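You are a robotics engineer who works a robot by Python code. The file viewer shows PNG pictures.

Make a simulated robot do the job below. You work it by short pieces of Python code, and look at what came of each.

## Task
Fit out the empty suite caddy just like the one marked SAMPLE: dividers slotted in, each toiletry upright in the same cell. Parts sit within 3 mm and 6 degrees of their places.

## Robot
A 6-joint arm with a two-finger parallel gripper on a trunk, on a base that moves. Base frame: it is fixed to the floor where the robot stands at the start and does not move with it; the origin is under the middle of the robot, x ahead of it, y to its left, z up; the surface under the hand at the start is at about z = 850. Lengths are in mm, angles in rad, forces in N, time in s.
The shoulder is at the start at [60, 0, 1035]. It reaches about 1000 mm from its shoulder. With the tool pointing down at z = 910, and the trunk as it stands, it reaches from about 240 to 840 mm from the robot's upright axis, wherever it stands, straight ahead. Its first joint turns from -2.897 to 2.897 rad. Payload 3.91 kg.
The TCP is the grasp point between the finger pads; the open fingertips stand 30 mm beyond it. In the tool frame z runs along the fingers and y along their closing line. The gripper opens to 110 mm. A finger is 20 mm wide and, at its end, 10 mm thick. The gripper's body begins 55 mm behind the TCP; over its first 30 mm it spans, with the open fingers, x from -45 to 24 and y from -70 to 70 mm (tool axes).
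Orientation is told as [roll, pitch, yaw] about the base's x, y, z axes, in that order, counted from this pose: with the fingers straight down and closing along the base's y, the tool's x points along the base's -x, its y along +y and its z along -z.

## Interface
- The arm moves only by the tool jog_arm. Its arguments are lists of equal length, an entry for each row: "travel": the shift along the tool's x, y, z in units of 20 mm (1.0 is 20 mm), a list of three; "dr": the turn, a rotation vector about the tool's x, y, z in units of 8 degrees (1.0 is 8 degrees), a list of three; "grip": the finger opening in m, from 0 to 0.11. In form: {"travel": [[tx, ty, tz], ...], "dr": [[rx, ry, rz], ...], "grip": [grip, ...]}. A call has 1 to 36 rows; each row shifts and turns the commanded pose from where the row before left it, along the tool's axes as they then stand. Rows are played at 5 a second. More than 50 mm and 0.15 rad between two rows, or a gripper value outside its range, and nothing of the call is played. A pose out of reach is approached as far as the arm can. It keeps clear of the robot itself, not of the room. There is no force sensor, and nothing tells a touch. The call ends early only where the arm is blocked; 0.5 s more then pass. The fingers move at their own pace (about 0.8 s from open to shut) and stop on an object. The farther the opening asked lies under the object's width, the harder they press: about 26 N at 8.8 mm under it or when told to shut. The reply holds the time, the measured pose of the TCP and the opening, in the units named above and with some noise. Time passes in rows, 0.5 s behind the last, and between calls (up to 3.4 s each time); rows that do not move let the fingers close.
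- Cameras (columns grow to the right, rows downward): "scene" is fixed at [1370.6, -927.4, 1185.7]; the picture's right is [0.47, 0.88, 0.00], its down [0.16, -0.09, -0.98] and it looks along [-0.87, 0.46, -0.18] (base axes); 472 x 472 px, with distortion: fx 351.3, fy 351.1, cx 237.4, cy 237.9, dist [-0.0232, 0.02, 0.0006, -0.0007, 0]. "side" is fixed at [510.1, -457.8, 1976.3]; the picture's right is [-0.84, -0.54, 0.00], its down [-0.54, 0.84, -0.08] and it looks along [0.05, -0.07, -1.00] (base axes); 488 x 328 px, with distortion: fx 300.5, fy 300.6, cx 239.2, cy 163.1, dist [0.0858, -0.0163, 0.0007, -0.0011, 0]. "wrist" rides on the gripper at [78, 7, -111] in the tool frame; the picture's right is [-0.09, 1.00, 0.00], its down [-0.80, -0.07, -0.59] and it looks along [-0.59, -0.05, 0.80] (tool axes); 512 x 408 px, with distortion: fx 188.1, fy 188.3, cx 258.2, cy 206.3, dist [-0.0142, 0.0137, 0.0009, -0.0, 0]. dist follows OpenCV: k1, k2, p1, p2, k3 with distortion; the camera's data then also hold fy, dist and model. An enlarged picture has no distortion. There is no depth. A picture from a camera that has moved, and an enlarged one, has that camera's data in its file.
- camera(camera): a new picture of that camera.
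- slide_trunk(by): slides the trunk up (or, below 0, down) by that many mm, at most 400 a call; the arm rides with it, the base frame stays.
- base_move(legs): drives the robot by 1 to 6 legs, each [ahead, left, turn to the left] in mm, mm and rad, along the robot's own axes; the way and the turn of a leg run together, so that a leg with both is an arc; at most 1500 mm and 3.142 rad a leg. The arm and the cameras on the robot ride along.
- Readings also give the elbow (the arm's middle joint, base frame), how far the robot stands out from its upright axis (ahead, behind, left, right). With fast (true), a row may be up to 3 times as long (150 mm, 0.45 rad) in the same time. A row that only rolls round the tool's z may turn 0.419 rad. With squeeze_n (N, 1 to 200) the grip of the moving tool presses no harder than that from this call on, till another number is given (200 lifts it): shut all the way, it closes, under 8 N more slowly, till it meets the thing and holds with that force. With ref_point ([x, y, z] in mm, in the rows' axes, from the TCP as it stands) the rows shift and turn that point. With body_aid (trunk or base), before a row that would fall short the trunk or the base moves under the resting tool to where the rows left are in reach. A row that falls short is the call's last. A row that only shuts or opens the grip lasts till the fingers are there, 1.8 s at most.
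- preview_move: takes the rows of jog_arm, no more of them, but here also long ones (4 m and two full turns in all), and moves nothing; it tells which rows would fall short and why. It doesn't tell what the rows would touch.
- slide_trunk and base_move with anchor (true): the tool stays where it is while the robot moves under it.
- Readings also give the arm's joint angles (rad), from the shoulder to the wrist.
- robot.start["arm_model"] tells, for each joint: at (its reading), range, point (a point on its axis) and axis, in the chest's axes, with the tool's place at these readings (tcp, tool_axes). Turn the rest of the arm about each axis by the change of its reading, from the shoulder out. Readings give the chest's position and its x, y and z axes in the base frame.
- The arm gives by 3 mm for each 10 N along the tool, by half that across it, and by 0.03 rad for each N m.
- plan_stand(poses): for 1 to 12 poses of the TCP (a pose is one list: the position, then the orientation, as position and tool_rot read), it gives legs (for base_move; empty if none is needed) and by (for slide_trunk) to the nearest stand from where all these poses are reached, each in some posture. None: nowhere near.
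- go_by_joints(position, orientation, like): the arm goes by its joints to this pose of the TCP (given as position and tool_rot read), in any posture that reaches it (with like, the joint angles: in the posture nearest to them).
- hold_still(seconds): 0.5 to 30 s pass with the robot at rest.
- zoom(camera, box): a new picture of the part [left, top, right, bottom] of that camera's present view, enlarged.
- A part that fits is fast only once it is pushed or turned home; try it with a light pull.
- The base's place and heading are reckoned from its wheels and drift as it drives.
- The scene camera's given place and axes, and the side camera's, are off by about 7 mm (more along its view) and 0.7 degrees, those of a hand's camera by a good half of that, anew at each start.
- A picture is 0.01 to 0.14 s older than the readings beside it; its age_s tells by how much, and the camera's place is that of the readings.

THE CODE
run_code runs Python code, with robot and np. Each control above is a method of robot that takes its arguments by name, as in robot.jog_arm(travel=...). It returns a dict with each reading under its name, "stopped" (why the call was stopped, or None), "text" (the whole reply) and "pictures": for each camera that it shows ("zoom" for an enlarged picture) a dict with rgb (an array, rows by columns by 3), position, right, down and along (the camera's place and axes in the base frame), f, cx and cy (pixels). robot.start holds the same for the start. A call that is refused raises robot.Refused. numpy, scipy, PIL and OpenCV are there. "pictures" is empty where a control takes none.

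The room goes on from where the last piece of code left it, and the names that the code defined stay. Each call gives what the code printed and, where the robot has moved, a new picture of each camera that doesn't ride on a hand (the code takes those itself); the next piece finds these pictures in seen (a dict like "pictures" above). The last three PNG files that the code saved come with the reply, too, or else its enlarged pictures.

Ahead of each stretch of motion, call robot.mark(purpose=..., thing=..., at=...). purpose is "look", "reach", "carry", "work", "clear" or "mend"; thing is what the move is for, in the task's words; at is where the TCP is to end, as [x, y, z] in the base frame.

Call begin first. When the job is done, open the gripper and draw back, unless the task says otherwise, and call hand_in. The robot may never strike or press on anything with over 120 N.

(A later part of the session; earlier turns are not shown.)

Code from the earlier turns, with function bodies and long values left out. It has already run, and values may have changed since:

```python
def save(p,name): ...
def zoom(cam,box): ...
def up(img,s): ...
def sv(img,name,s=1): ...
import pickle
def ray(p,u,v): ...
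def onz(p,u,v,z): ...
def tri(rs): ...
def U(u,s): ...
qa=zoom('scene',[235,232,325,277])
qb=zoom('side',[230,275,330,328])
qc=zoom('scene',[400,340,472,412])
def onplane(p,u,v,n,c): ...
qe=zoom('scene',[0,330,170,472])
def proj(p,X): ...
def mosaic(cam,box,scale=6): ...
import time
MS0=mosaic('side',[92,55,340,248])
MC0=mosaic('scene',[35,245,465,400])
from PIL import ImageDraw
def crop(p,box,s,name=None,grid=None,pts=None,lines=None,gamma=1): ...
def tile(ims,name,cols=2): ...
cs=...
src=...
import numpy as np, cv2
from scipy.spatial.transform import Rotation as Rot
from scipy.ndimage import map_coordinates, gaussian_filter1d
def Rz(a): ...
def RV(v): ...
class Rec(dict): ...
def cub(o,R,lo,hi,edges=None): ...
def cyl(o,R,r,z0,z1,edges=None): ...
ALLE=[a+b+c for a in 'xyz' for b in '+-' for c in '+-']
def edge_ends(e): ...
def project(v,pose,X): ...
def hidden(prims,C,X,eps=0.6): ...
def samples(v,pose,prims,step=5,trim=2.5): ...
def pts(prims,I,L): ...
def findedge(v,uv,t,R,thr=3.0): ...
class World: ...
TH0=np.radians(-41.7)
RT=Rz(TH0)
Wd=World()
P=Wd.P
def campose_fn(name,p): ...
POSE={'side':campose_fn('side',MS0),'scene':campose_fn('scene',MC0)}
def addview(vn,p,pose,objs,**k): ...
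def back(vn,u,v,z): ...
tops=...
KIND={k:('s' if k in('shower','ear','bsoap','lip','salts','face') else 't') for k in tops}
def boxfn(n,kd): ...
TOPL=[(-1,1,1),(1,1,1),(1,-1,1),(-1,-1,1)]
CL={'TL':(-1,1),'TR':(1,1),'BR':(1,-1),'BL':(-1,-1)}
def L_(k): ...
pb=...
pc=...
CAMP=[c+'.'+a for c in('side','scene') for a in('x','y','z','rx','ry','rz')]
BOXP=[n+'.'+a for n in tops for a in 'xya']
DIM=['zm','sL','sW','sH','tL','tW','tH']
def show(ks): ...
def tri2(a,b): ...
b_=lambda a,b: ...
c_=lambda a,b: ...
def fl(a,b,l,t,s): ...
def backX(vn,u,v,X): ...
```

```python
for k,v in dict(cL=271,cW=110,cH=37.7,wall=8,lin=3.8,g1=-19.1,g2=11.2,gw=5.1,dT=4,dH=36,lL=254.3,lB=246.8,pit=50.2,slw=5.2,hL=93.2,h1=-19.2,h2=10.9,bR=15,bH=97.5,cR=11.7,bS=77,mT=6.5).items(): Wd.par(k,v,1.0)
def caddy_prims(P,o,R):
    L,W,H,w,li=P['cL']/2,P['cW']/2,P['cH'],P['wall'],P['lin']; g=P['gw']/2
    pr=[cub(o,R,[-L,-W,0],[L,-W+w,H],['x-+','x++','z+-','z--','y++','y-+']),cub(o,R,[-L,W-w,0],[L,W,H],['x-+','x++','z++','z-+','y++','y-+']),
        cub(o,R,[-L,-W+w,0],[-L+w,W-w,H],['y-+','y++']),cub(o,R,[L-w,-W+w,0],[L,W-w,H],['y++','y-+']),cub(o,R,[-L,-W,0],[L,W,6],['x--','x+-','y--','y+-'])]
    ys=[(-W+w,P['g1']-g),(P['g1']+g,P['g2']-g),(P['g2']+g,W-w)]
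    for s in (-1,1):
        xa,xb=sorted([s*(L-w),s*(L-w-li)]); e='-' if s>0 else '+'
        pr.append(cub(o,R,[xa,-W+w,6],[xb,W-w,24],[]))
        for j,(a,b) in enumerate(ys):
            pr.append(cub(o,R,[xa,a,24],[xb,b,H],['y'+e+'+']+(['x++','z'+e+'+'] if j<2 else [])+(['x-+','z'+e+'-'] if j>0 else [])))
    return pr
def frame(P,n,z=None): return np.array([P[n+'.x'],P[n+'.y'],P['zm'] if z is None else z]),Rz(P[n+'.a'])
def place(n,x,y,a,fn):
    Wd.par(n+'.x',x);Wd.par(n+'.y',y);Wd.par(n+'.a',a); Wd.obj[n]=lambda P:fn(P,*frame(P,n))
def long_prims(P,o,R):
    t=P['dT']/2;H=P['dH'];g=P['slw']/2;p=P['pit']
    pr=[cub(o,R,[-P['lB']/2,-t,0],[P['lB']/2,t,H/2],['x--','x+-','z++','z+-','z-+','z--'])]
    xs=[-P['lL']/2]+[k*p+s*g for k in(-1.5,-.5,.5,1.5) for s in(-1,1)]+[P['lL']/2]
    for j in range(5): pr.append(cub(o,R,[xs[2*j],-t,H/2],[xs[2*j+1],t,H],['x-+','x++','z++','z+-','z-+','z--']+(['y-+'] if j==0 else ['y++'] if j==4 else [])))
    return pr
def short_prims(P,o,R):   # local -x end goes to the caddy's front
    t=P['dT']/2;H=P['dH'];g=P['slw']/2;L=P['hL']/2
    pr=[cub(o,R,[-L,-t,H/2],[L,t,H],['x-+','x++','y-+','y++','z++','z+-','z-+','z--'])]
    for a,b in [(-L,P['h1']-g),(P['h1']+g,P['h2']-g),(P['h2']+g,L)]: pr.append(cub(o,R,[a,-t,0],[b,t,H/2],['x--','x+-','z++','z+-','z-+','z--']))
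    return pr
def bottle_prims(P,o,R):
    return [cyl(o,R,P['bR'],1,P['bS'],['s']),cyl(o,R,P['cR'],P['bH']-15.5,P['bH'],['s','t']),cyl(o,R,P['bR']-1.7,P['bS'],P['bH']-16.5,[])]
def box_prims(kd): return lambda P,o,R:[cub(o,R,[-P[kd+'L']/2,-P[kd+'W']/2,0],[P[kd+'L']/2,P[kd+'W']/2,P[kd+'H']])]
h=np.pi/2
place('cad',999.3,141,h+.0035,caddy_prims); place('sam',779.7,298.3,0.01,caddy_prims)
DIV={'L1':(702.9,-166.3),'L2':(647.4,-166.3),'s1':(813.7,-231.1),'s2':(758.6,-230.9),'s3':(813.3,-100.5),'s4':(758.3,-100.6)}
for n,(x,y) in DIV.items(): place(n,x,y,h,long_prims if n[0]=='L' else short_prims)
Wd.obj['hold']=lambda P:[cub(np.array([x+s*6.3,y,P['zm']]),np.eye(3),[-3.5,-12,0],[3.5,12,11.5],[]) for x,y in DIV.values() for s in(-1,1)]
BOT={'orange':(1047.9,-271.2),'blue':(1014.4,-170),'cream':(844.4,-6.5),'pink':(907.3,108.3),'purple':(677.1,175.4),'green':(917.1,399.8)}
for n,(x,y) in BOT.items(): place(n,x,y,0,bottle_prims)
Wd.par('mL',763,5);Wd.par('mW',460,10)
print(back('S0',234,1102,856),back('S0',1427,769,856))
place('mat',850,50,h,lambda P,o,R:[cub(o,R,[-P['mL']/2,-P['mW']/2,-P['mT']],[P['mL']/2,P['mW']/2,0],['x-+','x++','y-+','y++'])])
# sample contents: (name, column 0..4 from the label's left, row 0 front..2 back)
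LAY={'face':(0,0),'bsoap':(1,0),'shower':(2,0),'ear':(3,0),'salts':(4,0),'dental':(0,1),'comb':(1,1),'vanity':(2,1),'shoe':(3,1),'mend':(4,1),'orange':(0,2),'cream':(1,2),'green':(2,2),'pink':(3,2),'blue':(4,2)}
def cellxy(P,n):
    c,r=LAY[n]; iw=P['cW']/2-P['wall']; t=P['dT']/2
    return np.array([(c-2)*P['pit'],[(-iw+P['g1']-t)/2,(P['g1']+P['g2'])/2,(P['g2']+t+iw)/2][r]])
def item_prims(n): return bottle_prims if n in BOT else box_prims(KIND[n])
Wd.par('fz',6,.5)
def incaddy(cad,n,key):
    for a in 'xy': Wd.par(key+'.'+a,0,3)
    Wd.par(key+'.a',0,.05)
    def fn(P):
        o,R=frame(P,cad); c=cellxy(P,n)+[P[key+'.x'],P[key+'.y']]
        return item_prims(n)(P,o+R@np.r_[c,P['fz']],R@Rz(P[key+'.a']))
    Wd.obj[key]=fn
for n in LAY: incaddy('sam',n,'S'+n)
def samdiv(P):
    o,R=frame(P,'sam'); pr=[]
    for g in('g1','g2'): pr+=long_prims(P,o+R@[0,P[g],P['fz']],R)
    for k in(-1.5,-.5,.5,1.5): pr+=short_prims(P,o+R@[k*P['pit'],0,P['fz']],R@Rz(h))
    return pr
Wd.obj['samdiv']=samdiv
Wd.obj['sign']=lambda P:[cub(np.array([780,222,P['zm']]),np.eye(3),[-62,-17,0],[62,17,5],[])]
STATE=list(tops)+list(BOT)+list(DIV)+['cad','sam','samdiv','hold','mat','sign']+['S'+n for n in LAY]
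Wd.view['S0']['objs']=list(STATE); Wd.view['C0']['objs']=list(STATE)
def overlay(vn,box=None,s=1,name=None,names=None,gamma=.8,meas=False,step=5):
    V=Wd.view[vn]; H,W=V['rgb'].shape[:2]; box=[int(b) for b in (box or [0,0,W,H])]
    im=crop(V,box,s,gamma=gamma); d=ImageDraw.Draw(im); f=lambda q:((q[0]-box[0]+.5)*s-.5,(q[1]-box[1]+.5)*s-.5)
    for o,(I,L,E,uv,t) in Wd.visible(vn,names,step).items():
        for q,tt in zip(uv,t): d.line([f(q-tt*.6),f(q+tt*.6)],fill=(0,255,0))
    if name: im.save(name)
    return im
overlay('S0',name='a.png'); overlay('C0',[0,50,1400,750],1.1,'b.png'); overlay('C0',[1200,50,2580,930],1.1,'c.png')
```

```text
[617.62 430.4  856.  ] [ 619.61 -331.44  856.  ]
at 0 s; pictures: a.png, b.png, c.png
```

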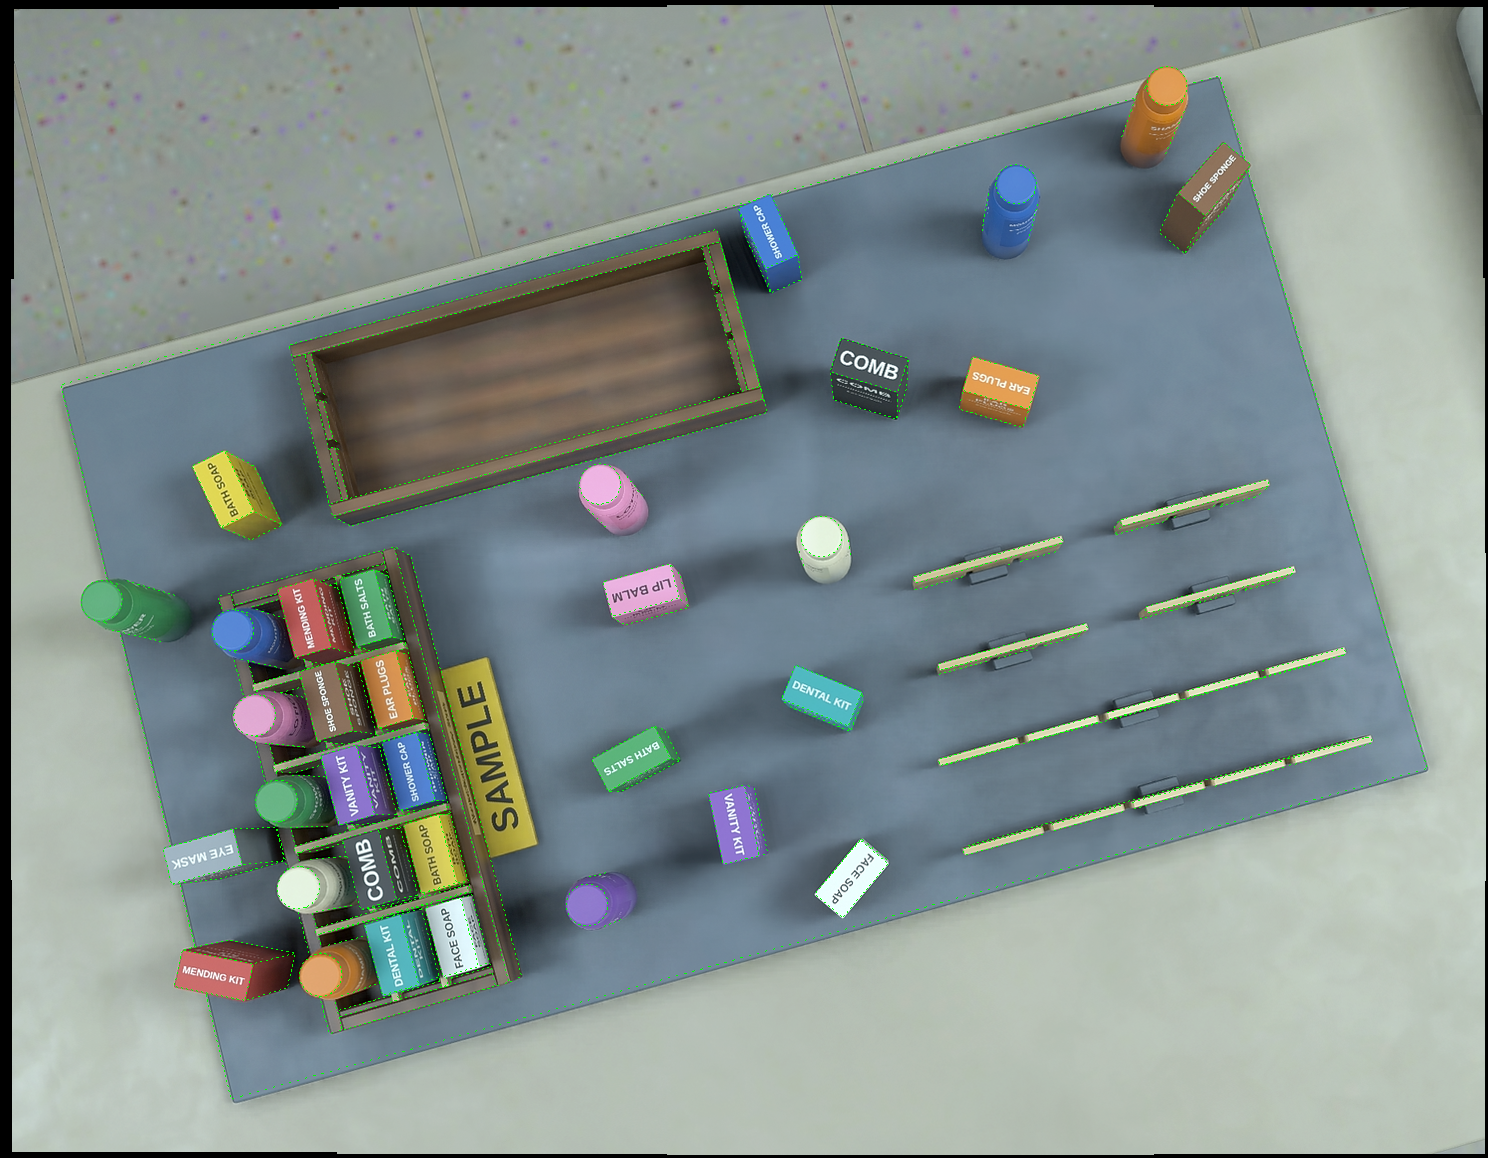

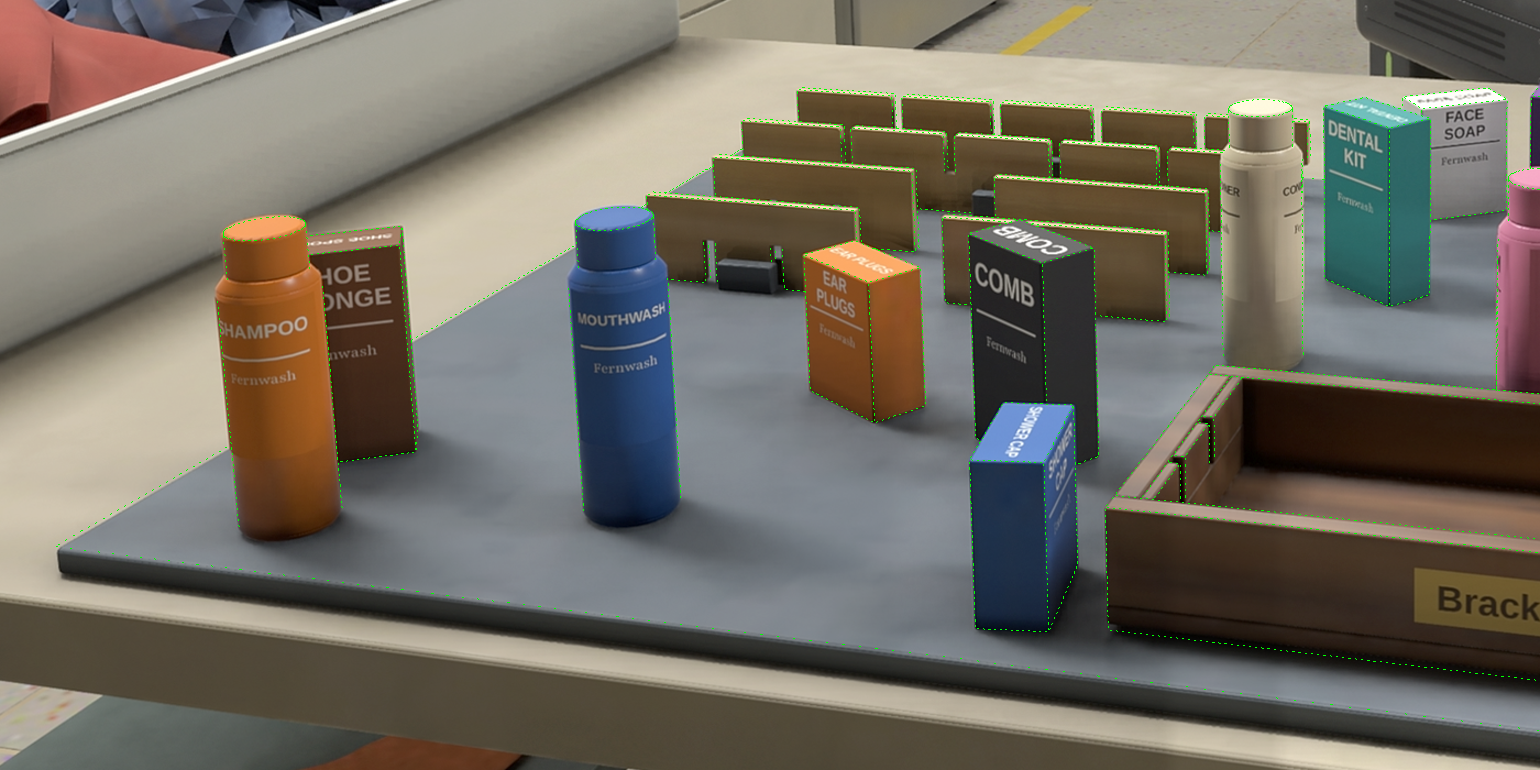

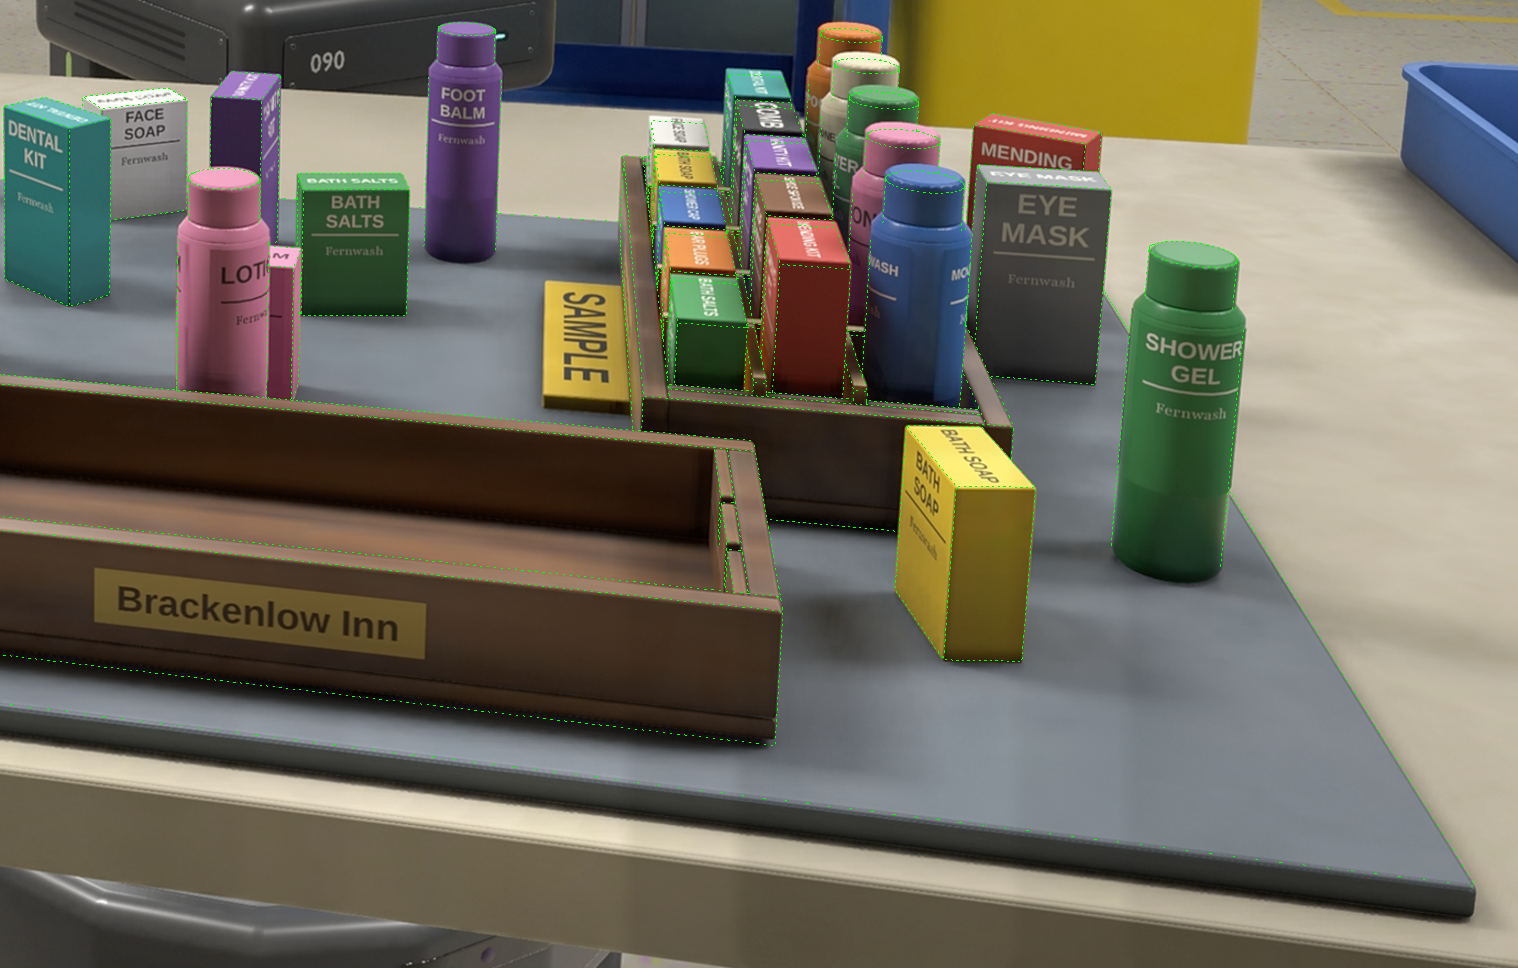

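```python
_cp=caddy_prims
def caddy_prims(P,o,R):
    pr=_cp(P,o,R); pr[4]=pr[4][:3]+([],); return pr
for n in('cad','sam'): Wd.obj[n]=(lambda n:lambda P:caddy_prims(P,*frame(P,n)))(n)
Wd.obj['mat']=lambda P:[cub(frame(P,'mat')[0],frame(P,'mat')[1],[-P['mL']/2,-P['mW']/2,-P['mT']],[P['mL']/2,P['mW']/2,0],[])]
DIM=['zm','sL','sW','sH','tL','tW','tH','cL','cW','cH','wall','lin','g1','g2','gw','dT','dH','lL','pit','slw','hL','h1','h2','bR','bH','cR','fz']
OBJP=[n+'.'+a for n in list(tops)+list(DIV)+['cad','sam'] for a in 'xya']+[n+'.'+a for n in BOT for a in 'xy']+['S'+n+'.'+a for n in LAY for a in ('xy' if n in BOT else 'xya')]
for R_ in (3,2,1.5):
    for vn in('S0','C0'): Wd.measure(vn,R_)
    print(Wd.solve(CAMP+DIM+OBJP,c=.5,it=3))
show(CAMP);show(DIM)
for n in list(tops)+list(DIV)+['cad','sam']+list(BOT): print(n,round(P[n+'.x'],2),round(P[n+'.y'],2),np.degrees(P[n+'.a']).round(2),end=' | ')
print()
for n in LAY: print(n,round(P['S'+n+'.x'],2),round(P['S'+n+'.y'],2),np.degrees(P['S'+n+'.a']).round(2),end=' | ')
print()
def backp(p,cam,u,v,z):
    o,R=POSE[cam](P); d=R@np.array([(u-p['cx'])/p['f'],(v-p['cy'])/p['f'],1]); return o+d*(z-o[2])/d[2]
q=zoom('side',[170,220,340,328])
for uv in [(0,509),(1072,207)]: print('edge',backp(q,'side',U(uv[0],2.2),U(uv[1],2.2),850))
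for uv in [(420,590),(322,715),(590,692)]: print('platform',RT@backp(qb,'side',U(uv[0],2.2),U(uv[1],2.2),855))
for uv in [(960,640),(900,663),(968,480)]:
    o,R=POSE['scene'](P); d=RT@R@np.array([(U(uv[0],2.2)-qa['cx'])/qa['f'],(U(uv[1],2.2)-qa['cy'])/qa['f'],1]); o=RT@o; print(o+d*(180-o[0])/d[0])
print('leg',backp(qe,'scene',U(848,2),U(770,2),0))
q=zoom('scene',[340,350,472,472]); sv(q['rgb'],'a.png',1.5)
pickle.dump((Wd.P,Wd.prior),open('P0.pkl','wb'))
```

```text
(np.float64(0.30848217006585077), 9457)
(np.float64(0.2661351714066815), 9352)
(np.float64(0.25614336094574053), 9235)
side.x=0.0349  side.y=1.08  side.z=1.35  side.rx=0.0010  side.ry=-0.0043  side.rz=0.0010  scene.x=-0.0576  scene.y=-1.10  scene.z=-1.79  scene.rx=-0.0047  scene.ry=0.0018  scene.rz=0.0014
zm=856.44  sL=41.98  sW=21.69  sH=51.90  tL=41.89  tW=21.68  tH=74.08  cL=270.79  cW=110.58  cH=37.76  wall=7.92  lin=3.50  g1=-18.81  g2=11.51  gw=5.26  dT=4.04  dH=36.03  lL=254.39  pit=50.36  slw=5.21  hL=93.12  h1=-19.24  h2=10.91  bR=15.26  bH=97.92  cR=11.87  fz=5.85
shower 1040.95 -23.77 8.34 | comb 939.39 -60.05 -122.99 | ear 913.1 -135.04 58.51 | shoe 993.97 -288.62 -56.87 | bsoap 974.71 332.84 10.98 | lip 848.68 106.09 89.83 | dental 757.9 18.38 -127.41 | salts 753.26 137.04 102.64 | vanity 699.12 86.8 176.8 | face 650.75 30.02 124.57 | eye 762.81 387.54 90.32 | mend 695.11 397.31 -116.37 | L1 703.4 -165.73 90.06 | L2 648.15 -165.77 90.06 | s1 814.17 -231.02 90.08 | s2 758.77 -231.09 90.13 | s3 813.99 -100.14 90.12 | s4 758.58 -100.27 90.11 | cad 999.77 141.46 90.14 | sam 780.12 298.73 0.71 | orange 1048.19 -271.1 0.0 | blue 1014.42 -169.6 0.0 | cream 844.34 -5.8 0.0 | pink 907.11 109.04 0.0 | purple 677.74 176.34 0.0 | green 918.04 400.81 0.0 | 
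face -0.28 0.3 0.06 | bsoap -0.12 0.2 -0.1 | shower -0.04 0.34 -0.4 | ear -0.06 0.3 -0.09 | salts 0.07 0.12 -1.1 | dental -0.25 0.3 -0.15 | comb 0.1 0.25 -0.46 | vanity 0.09 0.23 -0.17 | shoe 0.04 0.16 -0.08 | mend -0.04 0.03 -1.12 | orange -0.07 0.4 0.0 | cream -0.05 -0.2 0.0 | green 0.08 -0.07 0.0 | pink -0.15 -0.42 0.0 | blue -0.1 -0.41 0.0 | 
edge [393.75 339.68 850.  ]
edge [ 393.78 -297.85  850.  ]
platform [ 183.1  -141.01  855.  ]
platform [188.89 -90.24 855.  ]
platform [ 119.04 -144.22  855.  ]
[180.   116.17 775.68]
[180.    86.36 770.24]
[180.   117.1  839.89]
leg [ 414.39 -471.28    0.  ]
at 0 s; pictures: a.png
```

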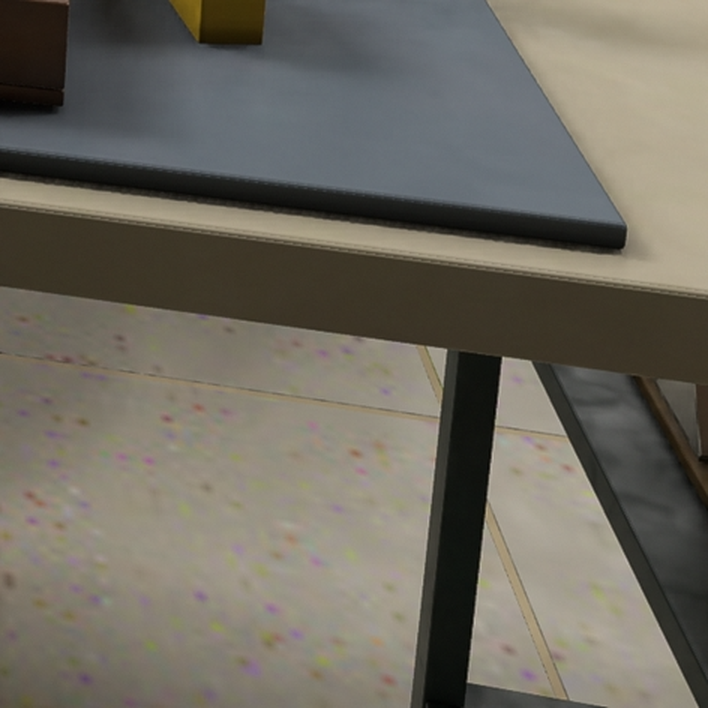

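```python
R0=np.diag([-1.,1,-1])
def rpy2R(r): return Rot.from_euler('xyz',r).as_matrix()@R0
def R2rpy(R): return Rot.from_matrix(R@R0.T).as_euler('xyz')
def rows_from(p0,Rc,poses):
    tr=[];dr=[]
    for p,R in poses:
        tr.append((Rc.T@(p-p0)/20).tolist()); dr.append((Rot.from_matrix(Rc.T@R).as_rotvec()/np.radians(8)).tolist()); p0,Rc=p,R
    return tr,dr
p0=np.array(robot.start['position']); Rc=rpy2R(robot.start['tool_rot'])
for z in (850,930):
    poses=[(np.array([x,0,z]),rpy2R([0,0,-h])) for x in np.arange(826,876,3.)]
    tr,dr=rows_from(p0,Rc,poses)
    r=robot.preview_move(travel=tr,dr=dr,grip=[.11]*len(tr)); print(r['text'])
```

```text
would fall short: row 11, 12, 13, 14, 15, 16, 17 (row 11: joint 3 at its end (1 is at the shoulder); short by 5.0 mm and 0.0 rad; no clear posture reaches the last pose from here; it does with the base 100.0 mm ahead and 0.0 to the left; it does with the tool turned by [0.0, -0.524, 0.0] rad about the base axes; with body_aid the robot looks for a place from which the rows are in reach)
would fall short: row 9, 10, 11, 12, 13, 14, 15, 16, 17 (row 9: joint 3 at its end (1 is at the shoulder); short by 4.0 mm and 0.0 rad; no clear posture reaches the last pose from here; it does with the base 100.0 mm ahead and 0.0 to the left; it does with the tool turned by [0.0, -0.524, 0.0] rad about the base axes; with body_aid the robot looks for a place from which the rows are in reach)
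at 0 s; pictures: scene, side
```

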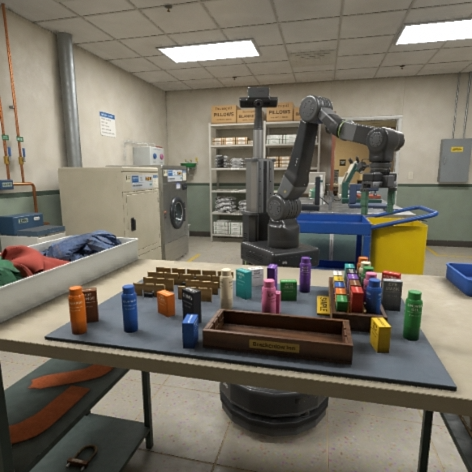

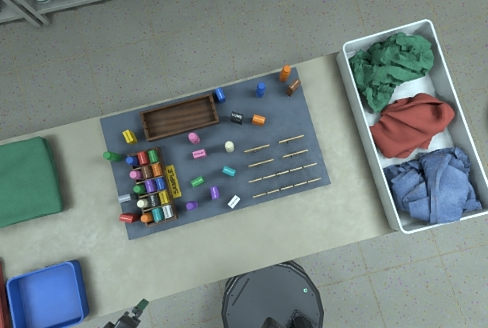

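```python
import re
def firstshort(poses):
    tr,dr=rows_from(p0,Rc,poses); r=robot.preview_move(travel=tr,dr=dr,grip=[.11]*len(tr)); return r['text'][:230]
for z in (400,600,1100,1300):
    dz=z+205-1035.9; xm=59+np.sqrt(788**2-dz**2+65**2); xs=np.arange(round(xm)-10,xm+60,4.)
    t=firstshort([(np.array([x,0,z]),rpy2R([0,0,0])) for x in xs]); m=re.search(r'\(row (\d+):.*?short by ([\d.]+)',t)
    print(z,round(xm,1),(xs[int(m[1])-1]-float(m[2])) if m else None,t[-120:])
qg=zoom('scene',[290,240,325,275]); sv(qg['rgb'],'a.png',2)
qh=zoom('scene',[235,238,275,278]); sv(qh['rgb'],'b.png',2)
```

```text
400 721.9 711.0  is at the shoulder); short by 5.0 mm and 0.0 rad; the last pose is in reach with the trunk moved by -100.0 mm; with bod
600 815.2 817.0 e shoulder); short by 4.0 mm and 0.0 rad; no clear posture reaches the last pose from here; it does with the base 100.0 
1100 802.5 804.0 e shoulder); short by 4.0 mm and 0.0 rad; no clear posture reaches the last pose from here; it does with the base 200.0 
1300 695.5 667.0  (1 is at the shoulder); short by 18.0 mm and 0.0 rad; no clear posture reaches the last pose from here; it does with th
at 0 s; pictures: scene, side, a.png, b.png
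```

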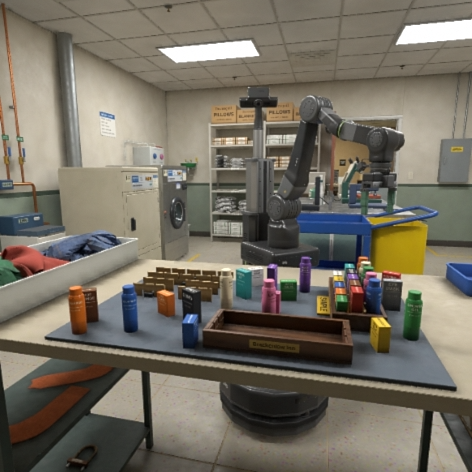

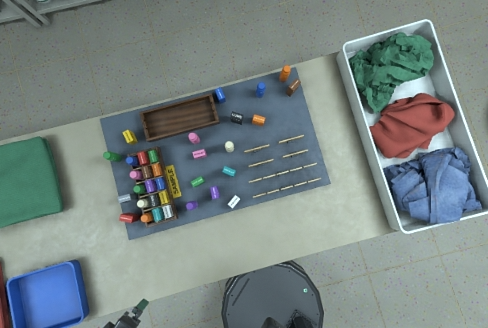

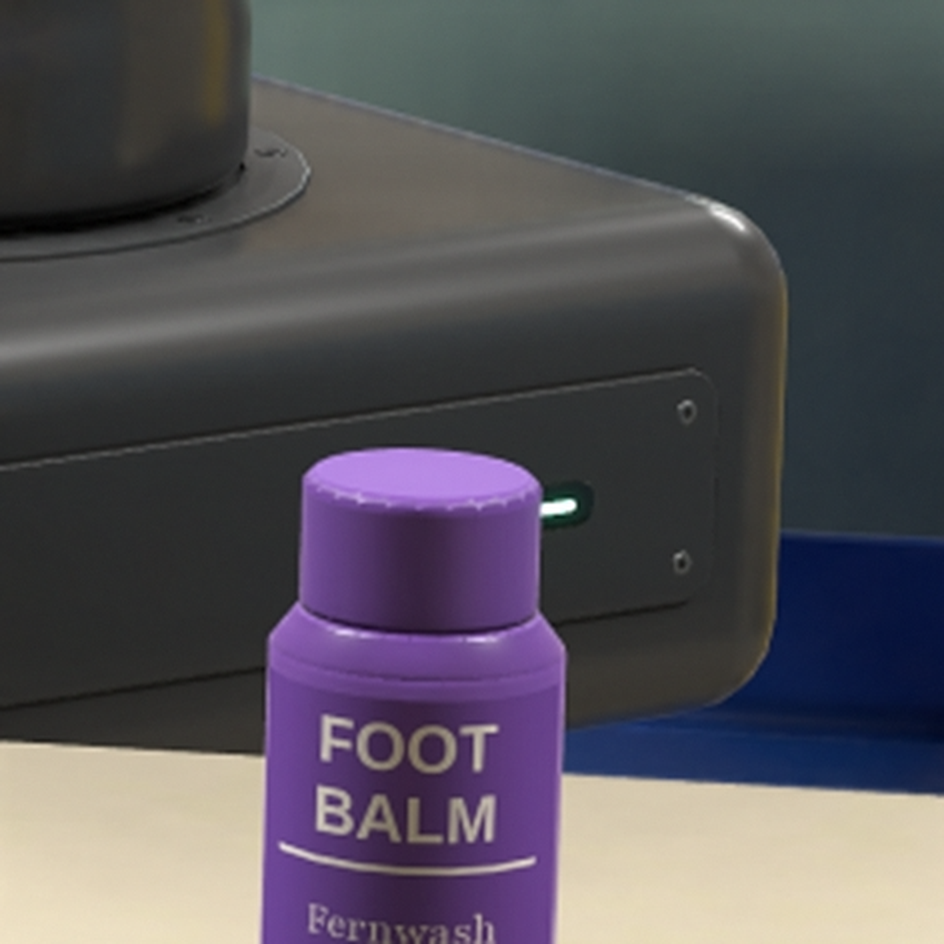

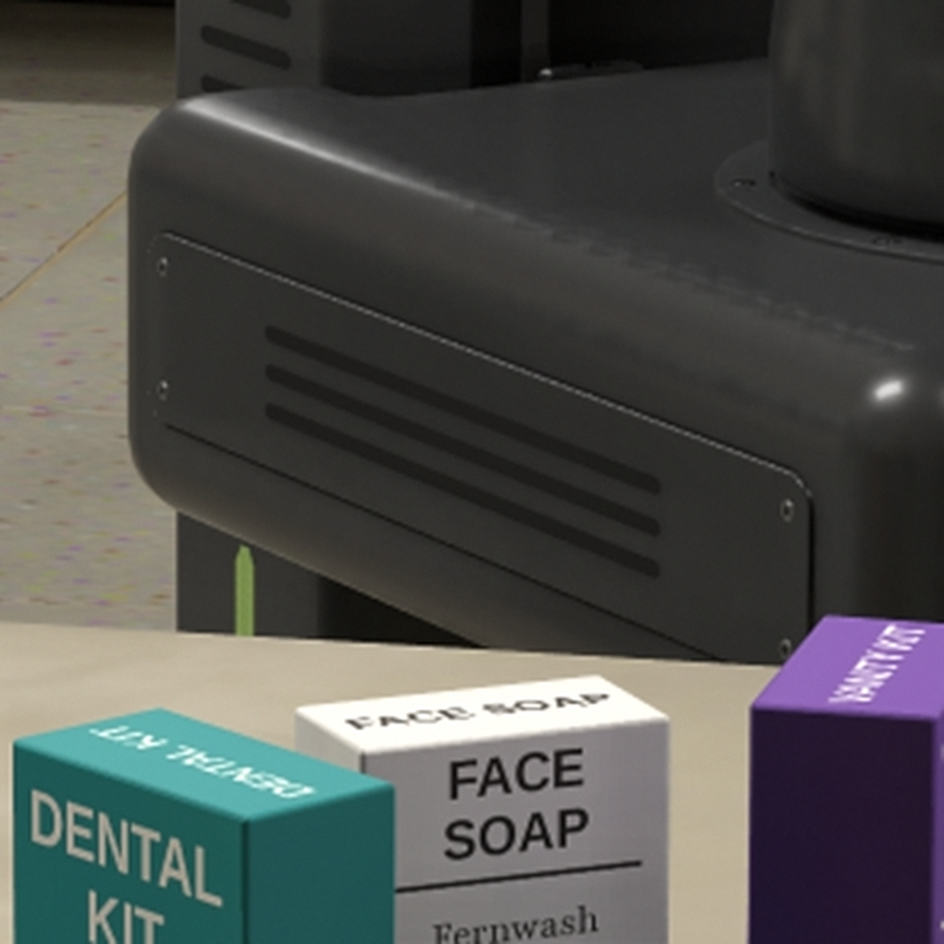

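```python
def rayW(p,cam,u,v):
    o,R=POSE[cam](P); return o,R@np.array([(u-p['cx'])/p['f'],(v-p['cy'])/p['f'],1])
def atX(p,cam,u,v,X): o,d=rayW(p,cam,u,v); return o+d*(X-o[0])/d[0]
e=backp(qc,'scene',U(500,2.2),U(797,2.2),850); print('far edge',e,'underside',atX(qc,'scene',U(500,2.2),U(1023,2.2),e[0]))
sh=RT.T@np.array([59,0,900.])
for uv in [(377,300),(745,300),(376,400),(741,400),(350,420),(767,425),(380,175),(742,185)]:
    o,d=rayW(qa,'scene',U(uv[0],2.2),U(uv[1],2.2)); t=((sh-o)[:2]@d[:2])/(d[:2]@d[:2]); X=o+t*d; print(uv,X-sh,np.linalg.norm((X-sh)[:2]),X[2])
```

```text
far edge [1101.47  395.55  850.  ] underside [1101.47  397.9   823.47]
(377, 300) [ 10.1  -65.54   1.94] 66.31231600427647 901.9352173555877
(745, 300) [-4.94 79.13  4.81] 79.28735544844623 904.8113193126994
(376, 400) [ 10.09 -65.48 -38.99] 66.24856803329685 861.0133181330513
(741, 400) [ -4.93  78.67 -35.62] 78.82612626939299 864.375201640157
(350, 420) [ 12.16 -75.64 -47.26] 76.6084350511666 852.7435068936029
(767, 425) [ -5.    89.15 -45.33] 89.28810854522162 854.6732314145227
(380, 175) [  9.99 -64.93  52.57] 65.6956674869453 952.5719790504362
(742, 185) [-4.9  76.71 50.77] 76.8629245980228 950.7715842336731
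at 0 s; pictures: none, as the robot has not moved
```

```python
LOG=[]
def rd(r):
    LOG.append({k:v for k,v in r.items() if k!='pictures'}); return r
tb=RT@np.array([703,-166,1000.])
robot.mark(purpose='reach',thing='long divider',at=tb.round().tolist())
r=rd(robot.slide_trunk(by=-60,anchor=True)); print(r['text'])
r=rd(robot.base_move(legs=[[149,47,float(TH0)]])); print(r['text']); print(r['pictures'].keys())
w=robot.camera(camera='wrist')['pictures']['wrist']; sv(w['rgb'],'a.png',2); print({a:b for a,b in w.items() if a!='rgb'})
```

```text
t: 1.3
position: [565.5, 13.9, 1084.0]
tool_rot: [-0.001, 0.001, -0.001]
gripper_width: 109.9
joint angles: [-0.159, 0.469, 0.0, 1.222, 0.0, 1.45, 0.159]
elbow: [207.4, 23.7, 1384.7]
trunk travel left (down, up): [-390.0, 150.0]
robot x, y, heading: [-1.9, 0.7, 0.003]
stands out: [611.0, 280.0, 280.0, 280.0]
chest position: [2.0, -0.1, 976.2]
chest axes: [[1.0, 0.0, -0.001], [0.0, 1.0, -0.0001], [0.001, 0.0001, 1.0]]
t: 3.7
position: [594.7, -360.8, 1083.2]
tool_rot: [0.0, 0.003, -0.702]
gripper_width: 109.9
joint angles: [-0.159, 0.469, 0.0, 1.225, 0.0, 1.449, 0.159]
elbow: [326.9, -120.0, 1384.7]
trunk travel left (down, up): [-393.0, 147.0]
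robot x, y, heading: [150.5, -11.1, -0.704]
stands out: [611.0, 280.0, 280.0, 280.0]
chest position: [152.1, -6.9, 977.2]
chest axes: [[0.7641, -0.6451, -0.0007], [0.6451, 0.7641, -0.0002], [0.0007, -0.0004, 1.0]]
dict_keys([])
{'position': array([ 540.2, -304.3, 1197. ]), 'right': array([ 0.71,  0.7 , -0.  ]), 'down': array([ 0.57, -0.57,  0.59]), 'along': array([ 0.42, -0.42, -0.8 ]), 'f': 188.1, 'cx': 258.2, 'cy': 206.3, 'fy': 188.3, 'dist': array([-0.01,  0.01,  0.  , -0.  ,  0.  ]), 'model': 'radial', 'age_s': 0.111}
at 4 s; pictures: scene, side, a.png
```

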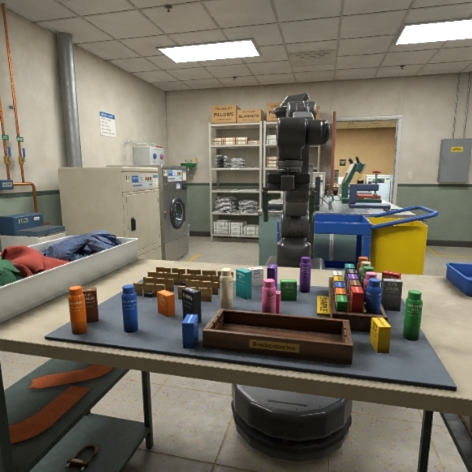

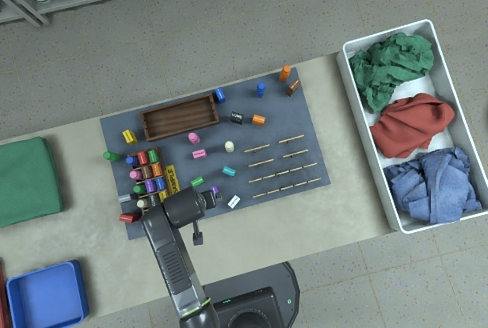

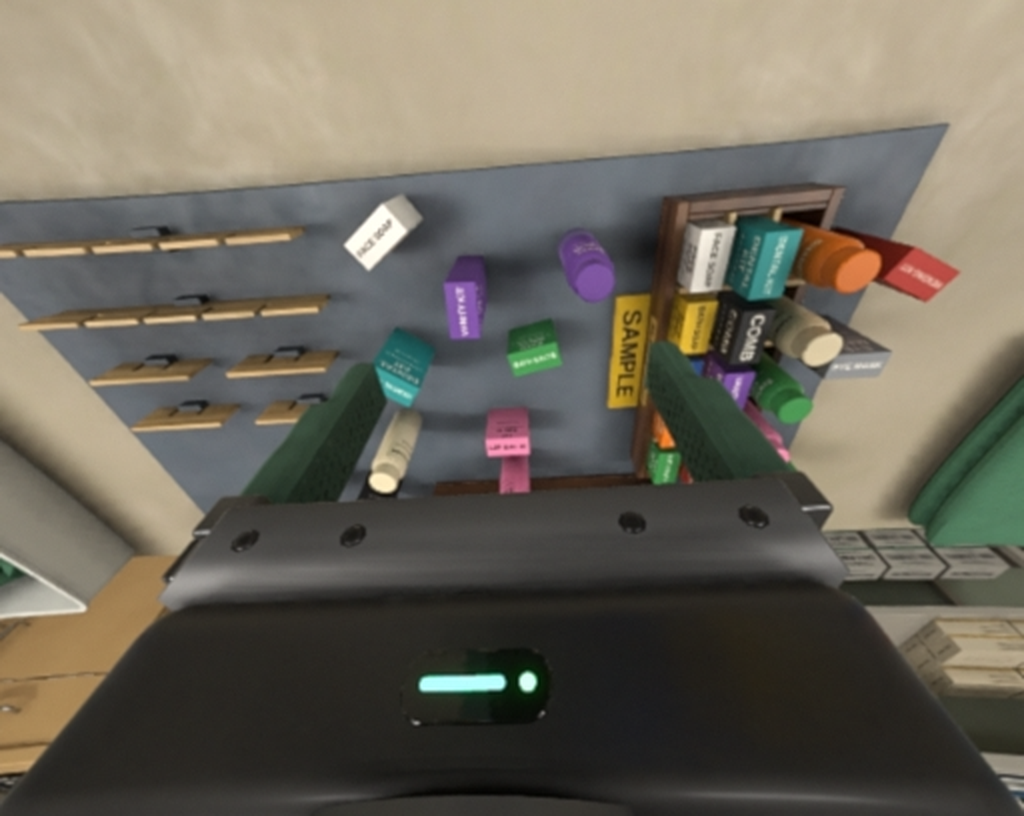

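```python
np.set_printoptions(precision=4)
for i in range(3):
    w=robot.camera(camera='wrist')['pictures']['wrist']; print(w['position'],w['right'],w['along'])
t0=time.time(); W1=mosaic('wrist',[0,50,512,260],3); print(time.time()-t0,W1['rgb'].shape,W1['position'])
sv(W1['rgb'],'a.png')
q=zoom('side',[170,240,320,328]); sv(q['rgb'],'b.png',2.2)
np.set_printoptions(precision=2)
r=LOG[-1]; Rt=rpy2R(r['tool_rot']); print(Rt.T@(w['position']-r['position'])); print((Rt.T@np.array([w['right'],w['down'],w['along']]).T).T.round(4).tolist())
r=robot.start; w=r['pictures']['wrist'];Rt=rpy2R(r['tool_rot']); print(Rt.T@(w['position']-r['position'])); print((Rt.T@np.array([w['right'],w['down'],w['along']]).T).T.round(4).tolist())
```

```text
[ 540.2 -304.3 1197. ] [ 0.7106  0.7036 -0.0005] [ 0.4173 -0.4222 -0.8047]
[ 540.2 -304.3 1197. ] [ 0.7106  0.7036 -0.0005] [ 0.4173 -0.4222 -0.8047]
[ 540.2 -304.3 1197. ] [ 0.7106  0.7036 -0.0005] [ 0.4173 -0.4222 -0.8047]
8.329497575759888 (630, 1536, 3) [ 540.2 -304.3 1197. ]
[  78.44    7.95 -113.57]
[[-0.0882, 0.9961, 0.0002], [-0.7998, -0.0707, -0.596], [-0.5937, -0.0529, 0.8029]]
[  77.12    7.41 -113.53]
[[-0.0875, 0.9962, 0.0002], [-0.801, -0.0702, -0.5944], [-0.5922, -0.0523, 0.8041]]
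at 4 s; pictures: a.png, b.png
```

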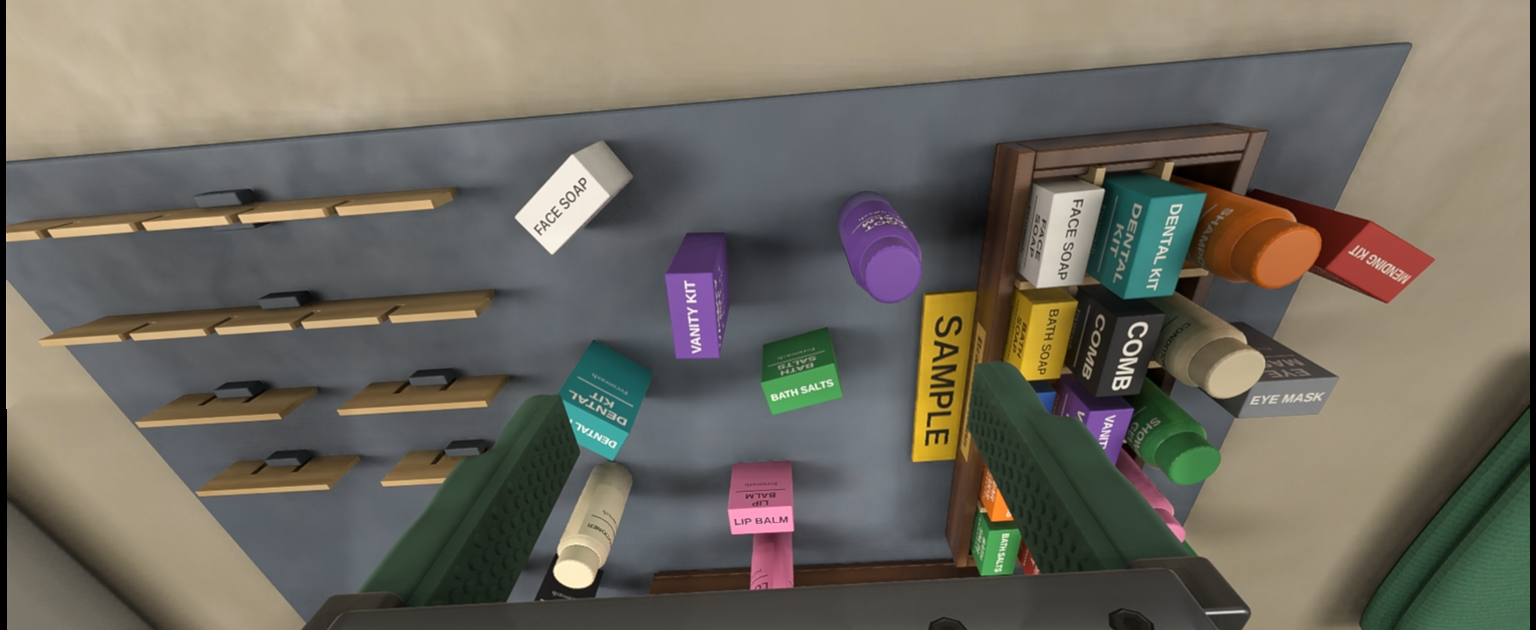

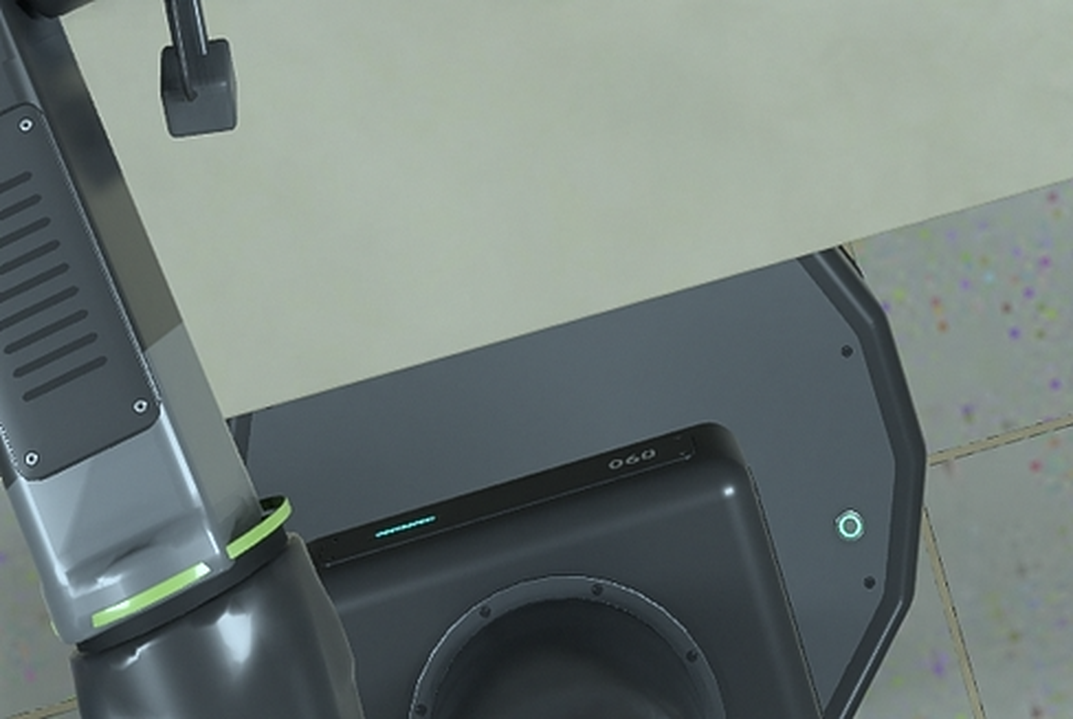

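```python
def ortho(R): u,_,vt=np.linalg.svd(R); return u@vt
HE_t=np.array([78,7,-111.]); HE_R=ortho(np.array([[-0.0878,0.9961,0.0002],[-0.8004,-0.0705,-0.5952],[-0.593,-0.0526,0.8035]]).T)
for a in 'xyz': Wd.par('he.'+a,0,4); Wd.par('he.r'+a,0,.006)
def six(P,n): return np.array([P[n+'.'+a] for a in 'xyz']),RV([P[n+'.r'+a] for a in 'xyz'])
def sixn(n): return [n+'.'+a for a in('x','y','z','rx','ry','rz')]
def handeye(P): t,R=six(P,'he'); return HE_t+t,R@HE_R
CW=np.array([900,50,950.])
def newstand(n):
    for a in 'xyz': Wd.par(n+'.'+a,0,15); Wd.par(n+'.r'+a,0,.02 if a=='z' else .005)
Wd.par('scale',0,.004)
def b2w(P,st,p,R):
    t,Q=six(P,st); return (1+P['scale'])*Q@(RT.T@p-CW)+CW+t, Q@RT.T@R
def w2b(P,st,p,R):
    t,Q=six(P,st); return RT@(Q.T@(p-CW-t)/(1+P['scale'])+CW), RT@Q.T@R
STOP={}
def newstop(n,r,st):
    pb=np.array(r['position'],float); Rb=rpy2R(r['tool_rot']); p,R=b2w(Wd.P,st,pb,Rb)
    for a in 'xyz': Wd.par(n+'.'+a,0,20); Wd.par(n+'.r'+a,0,.05)
    def tool(P): t,Q=six(P,n); return p+t,Q@R
    STOP[n]=dict(pb=pb,Rb=Rb,st=st,tool=tool,w=r['gripper_width'],r={k:v for k,v in r.items() if k!='pictures'})
    def cam(P):
        o,Q=tool(P); t,Rh=handeye(P); return o+Q@t,Q@Rh
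    STOP[n]['cam']=cam
    def occ(P):
        o,Q=tool(P); g=STOP[n]['w']/2
        return [cub(o,Q,[-13,g-1.5,-60],[13,g+13,32],[]),cub(o,Q,[-13,-g-13,-60],[13,-g+1.5,32],[]),cub(o,Q,[-14,g,-60],[14,g+20,0],[]),cub(o,Q,[-14,-g-20,-60],[14,-g,0],[]),cub(o,Q,[-47,-75,-90],[28,75,-52],[])]
    Wd.obj['occ'+n]=occ
def wristview(n,p,objs,vn=None):
    vn=vn or 'W'+n; addview(vn,p,STOP[n]['cam'],list(objs)+['occ'+n]); 
    Wd.view[vn]['mask']=cv2.erode((p['rgb'].sum(2)>0).astype(np.uint8),np.ones((15,15)))>0
    STOP[n]['camb']=(np.array(p['position']),ortho(np.array([p['right'],p['down'],p['along']]).T))
    return vn
def fitview(vns,free,Rs=(20,12,6,3,2),names=None,verbose=True):
    if isinstance(vns,str): vns=[vns]
    for R_ in Rs:
        for vn in vns: Wd.measure(vn,R_,names=names)
        out=Wd.solve(free,[k for k in Wd.meas if k[0] in vns and (names is None or k[1] in names)],c=max(.5,R_/5),it=3)
    if verbose: print('fit',vns,out)
    return out
newstand('A'); newstop('a0',LOG[-1],'A'); wristview('a0',W1,STATE)
fitview('Wa0',sixn('a0'),Rs=(25,20,15,10,6,3,2)); show(sixn('a0'))
overlay('Wa0',name='a.png')
print('platform front',[backp(q,'side',U(u,2.2),U(v,2.2),730) for u,v in[(320,538),(700,424)]])
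```

```text
fit ['Wa0'] (np.float64(0.33651006097597), 2267)
a0.x=-5.29  a0.y=2.01  a0.z=-5.04  a0.rx=-0.0074  a0.ry=0.0016  a0.rz=-0.0074
platform front [array([285.77, 211.9 , 730.  ]), array([289.09,  -7.81, 730.  ])]
at 4 s; pictures: a.png
```

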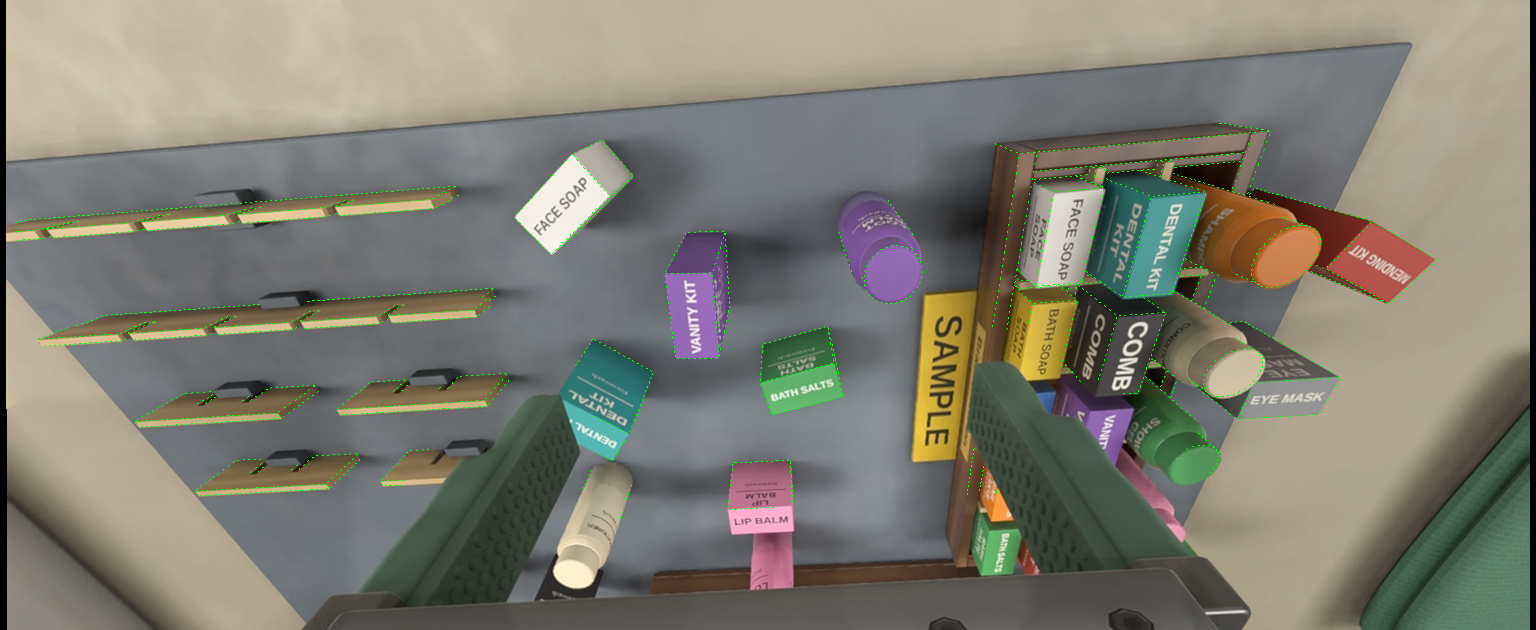

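```python
def rawbox(cam,X,half):
    b=robot.start['pictures'][cam]; o,R=POSE[cam](P); c=(np.atleast_2d(X)-o)@R
    x=c[:,:2]/c[:,2:]; x=x*(1+b['dist'][0]*(x**2).sum(1,keepdims=True)); uv=x*b['f']+[b['cx'],b['cy']]
    lo=uv.min(0)-half; hi=uv.max(0)+half
    return [float(lo[0]),float(lo[1]),float(hi[0]),float(hi[1])]
tp,tR=STOP['a0']['tool'](P); print(tp)
G0=mosaic('scene',rawbox('scene',tp+[0,0,40],38)); sv(G0['rgb'],'a.png',2.4)
addview('Ca0',G0,POSE['scene'],[])
V=Wd.view['Ca0']; ln=[]
for y in (-75,-65,-55,0,55,65,75): ln.append(project(V,V['pose'](P),tp+np.array([[-10,y,30],[-10,y,-100]])@tR.T))
for z in (30,0,-30,-55,-85): ln.append(project(V,V['pose'](P),tp+np.array([[-10,-80,z],[-10,80,z]])@tR.T))
crop(G0,[0,0,456,456],2.4,'b.png',lines=ln,gamma=.6)
G1=mosaic('wrist',[150,160,385,262],6); sv(G1['rgb'],'c.png')
```

```text
[ 678.75  128.24 1078.16]
at 4 s; pictures: a.png, b.png, c.png
```

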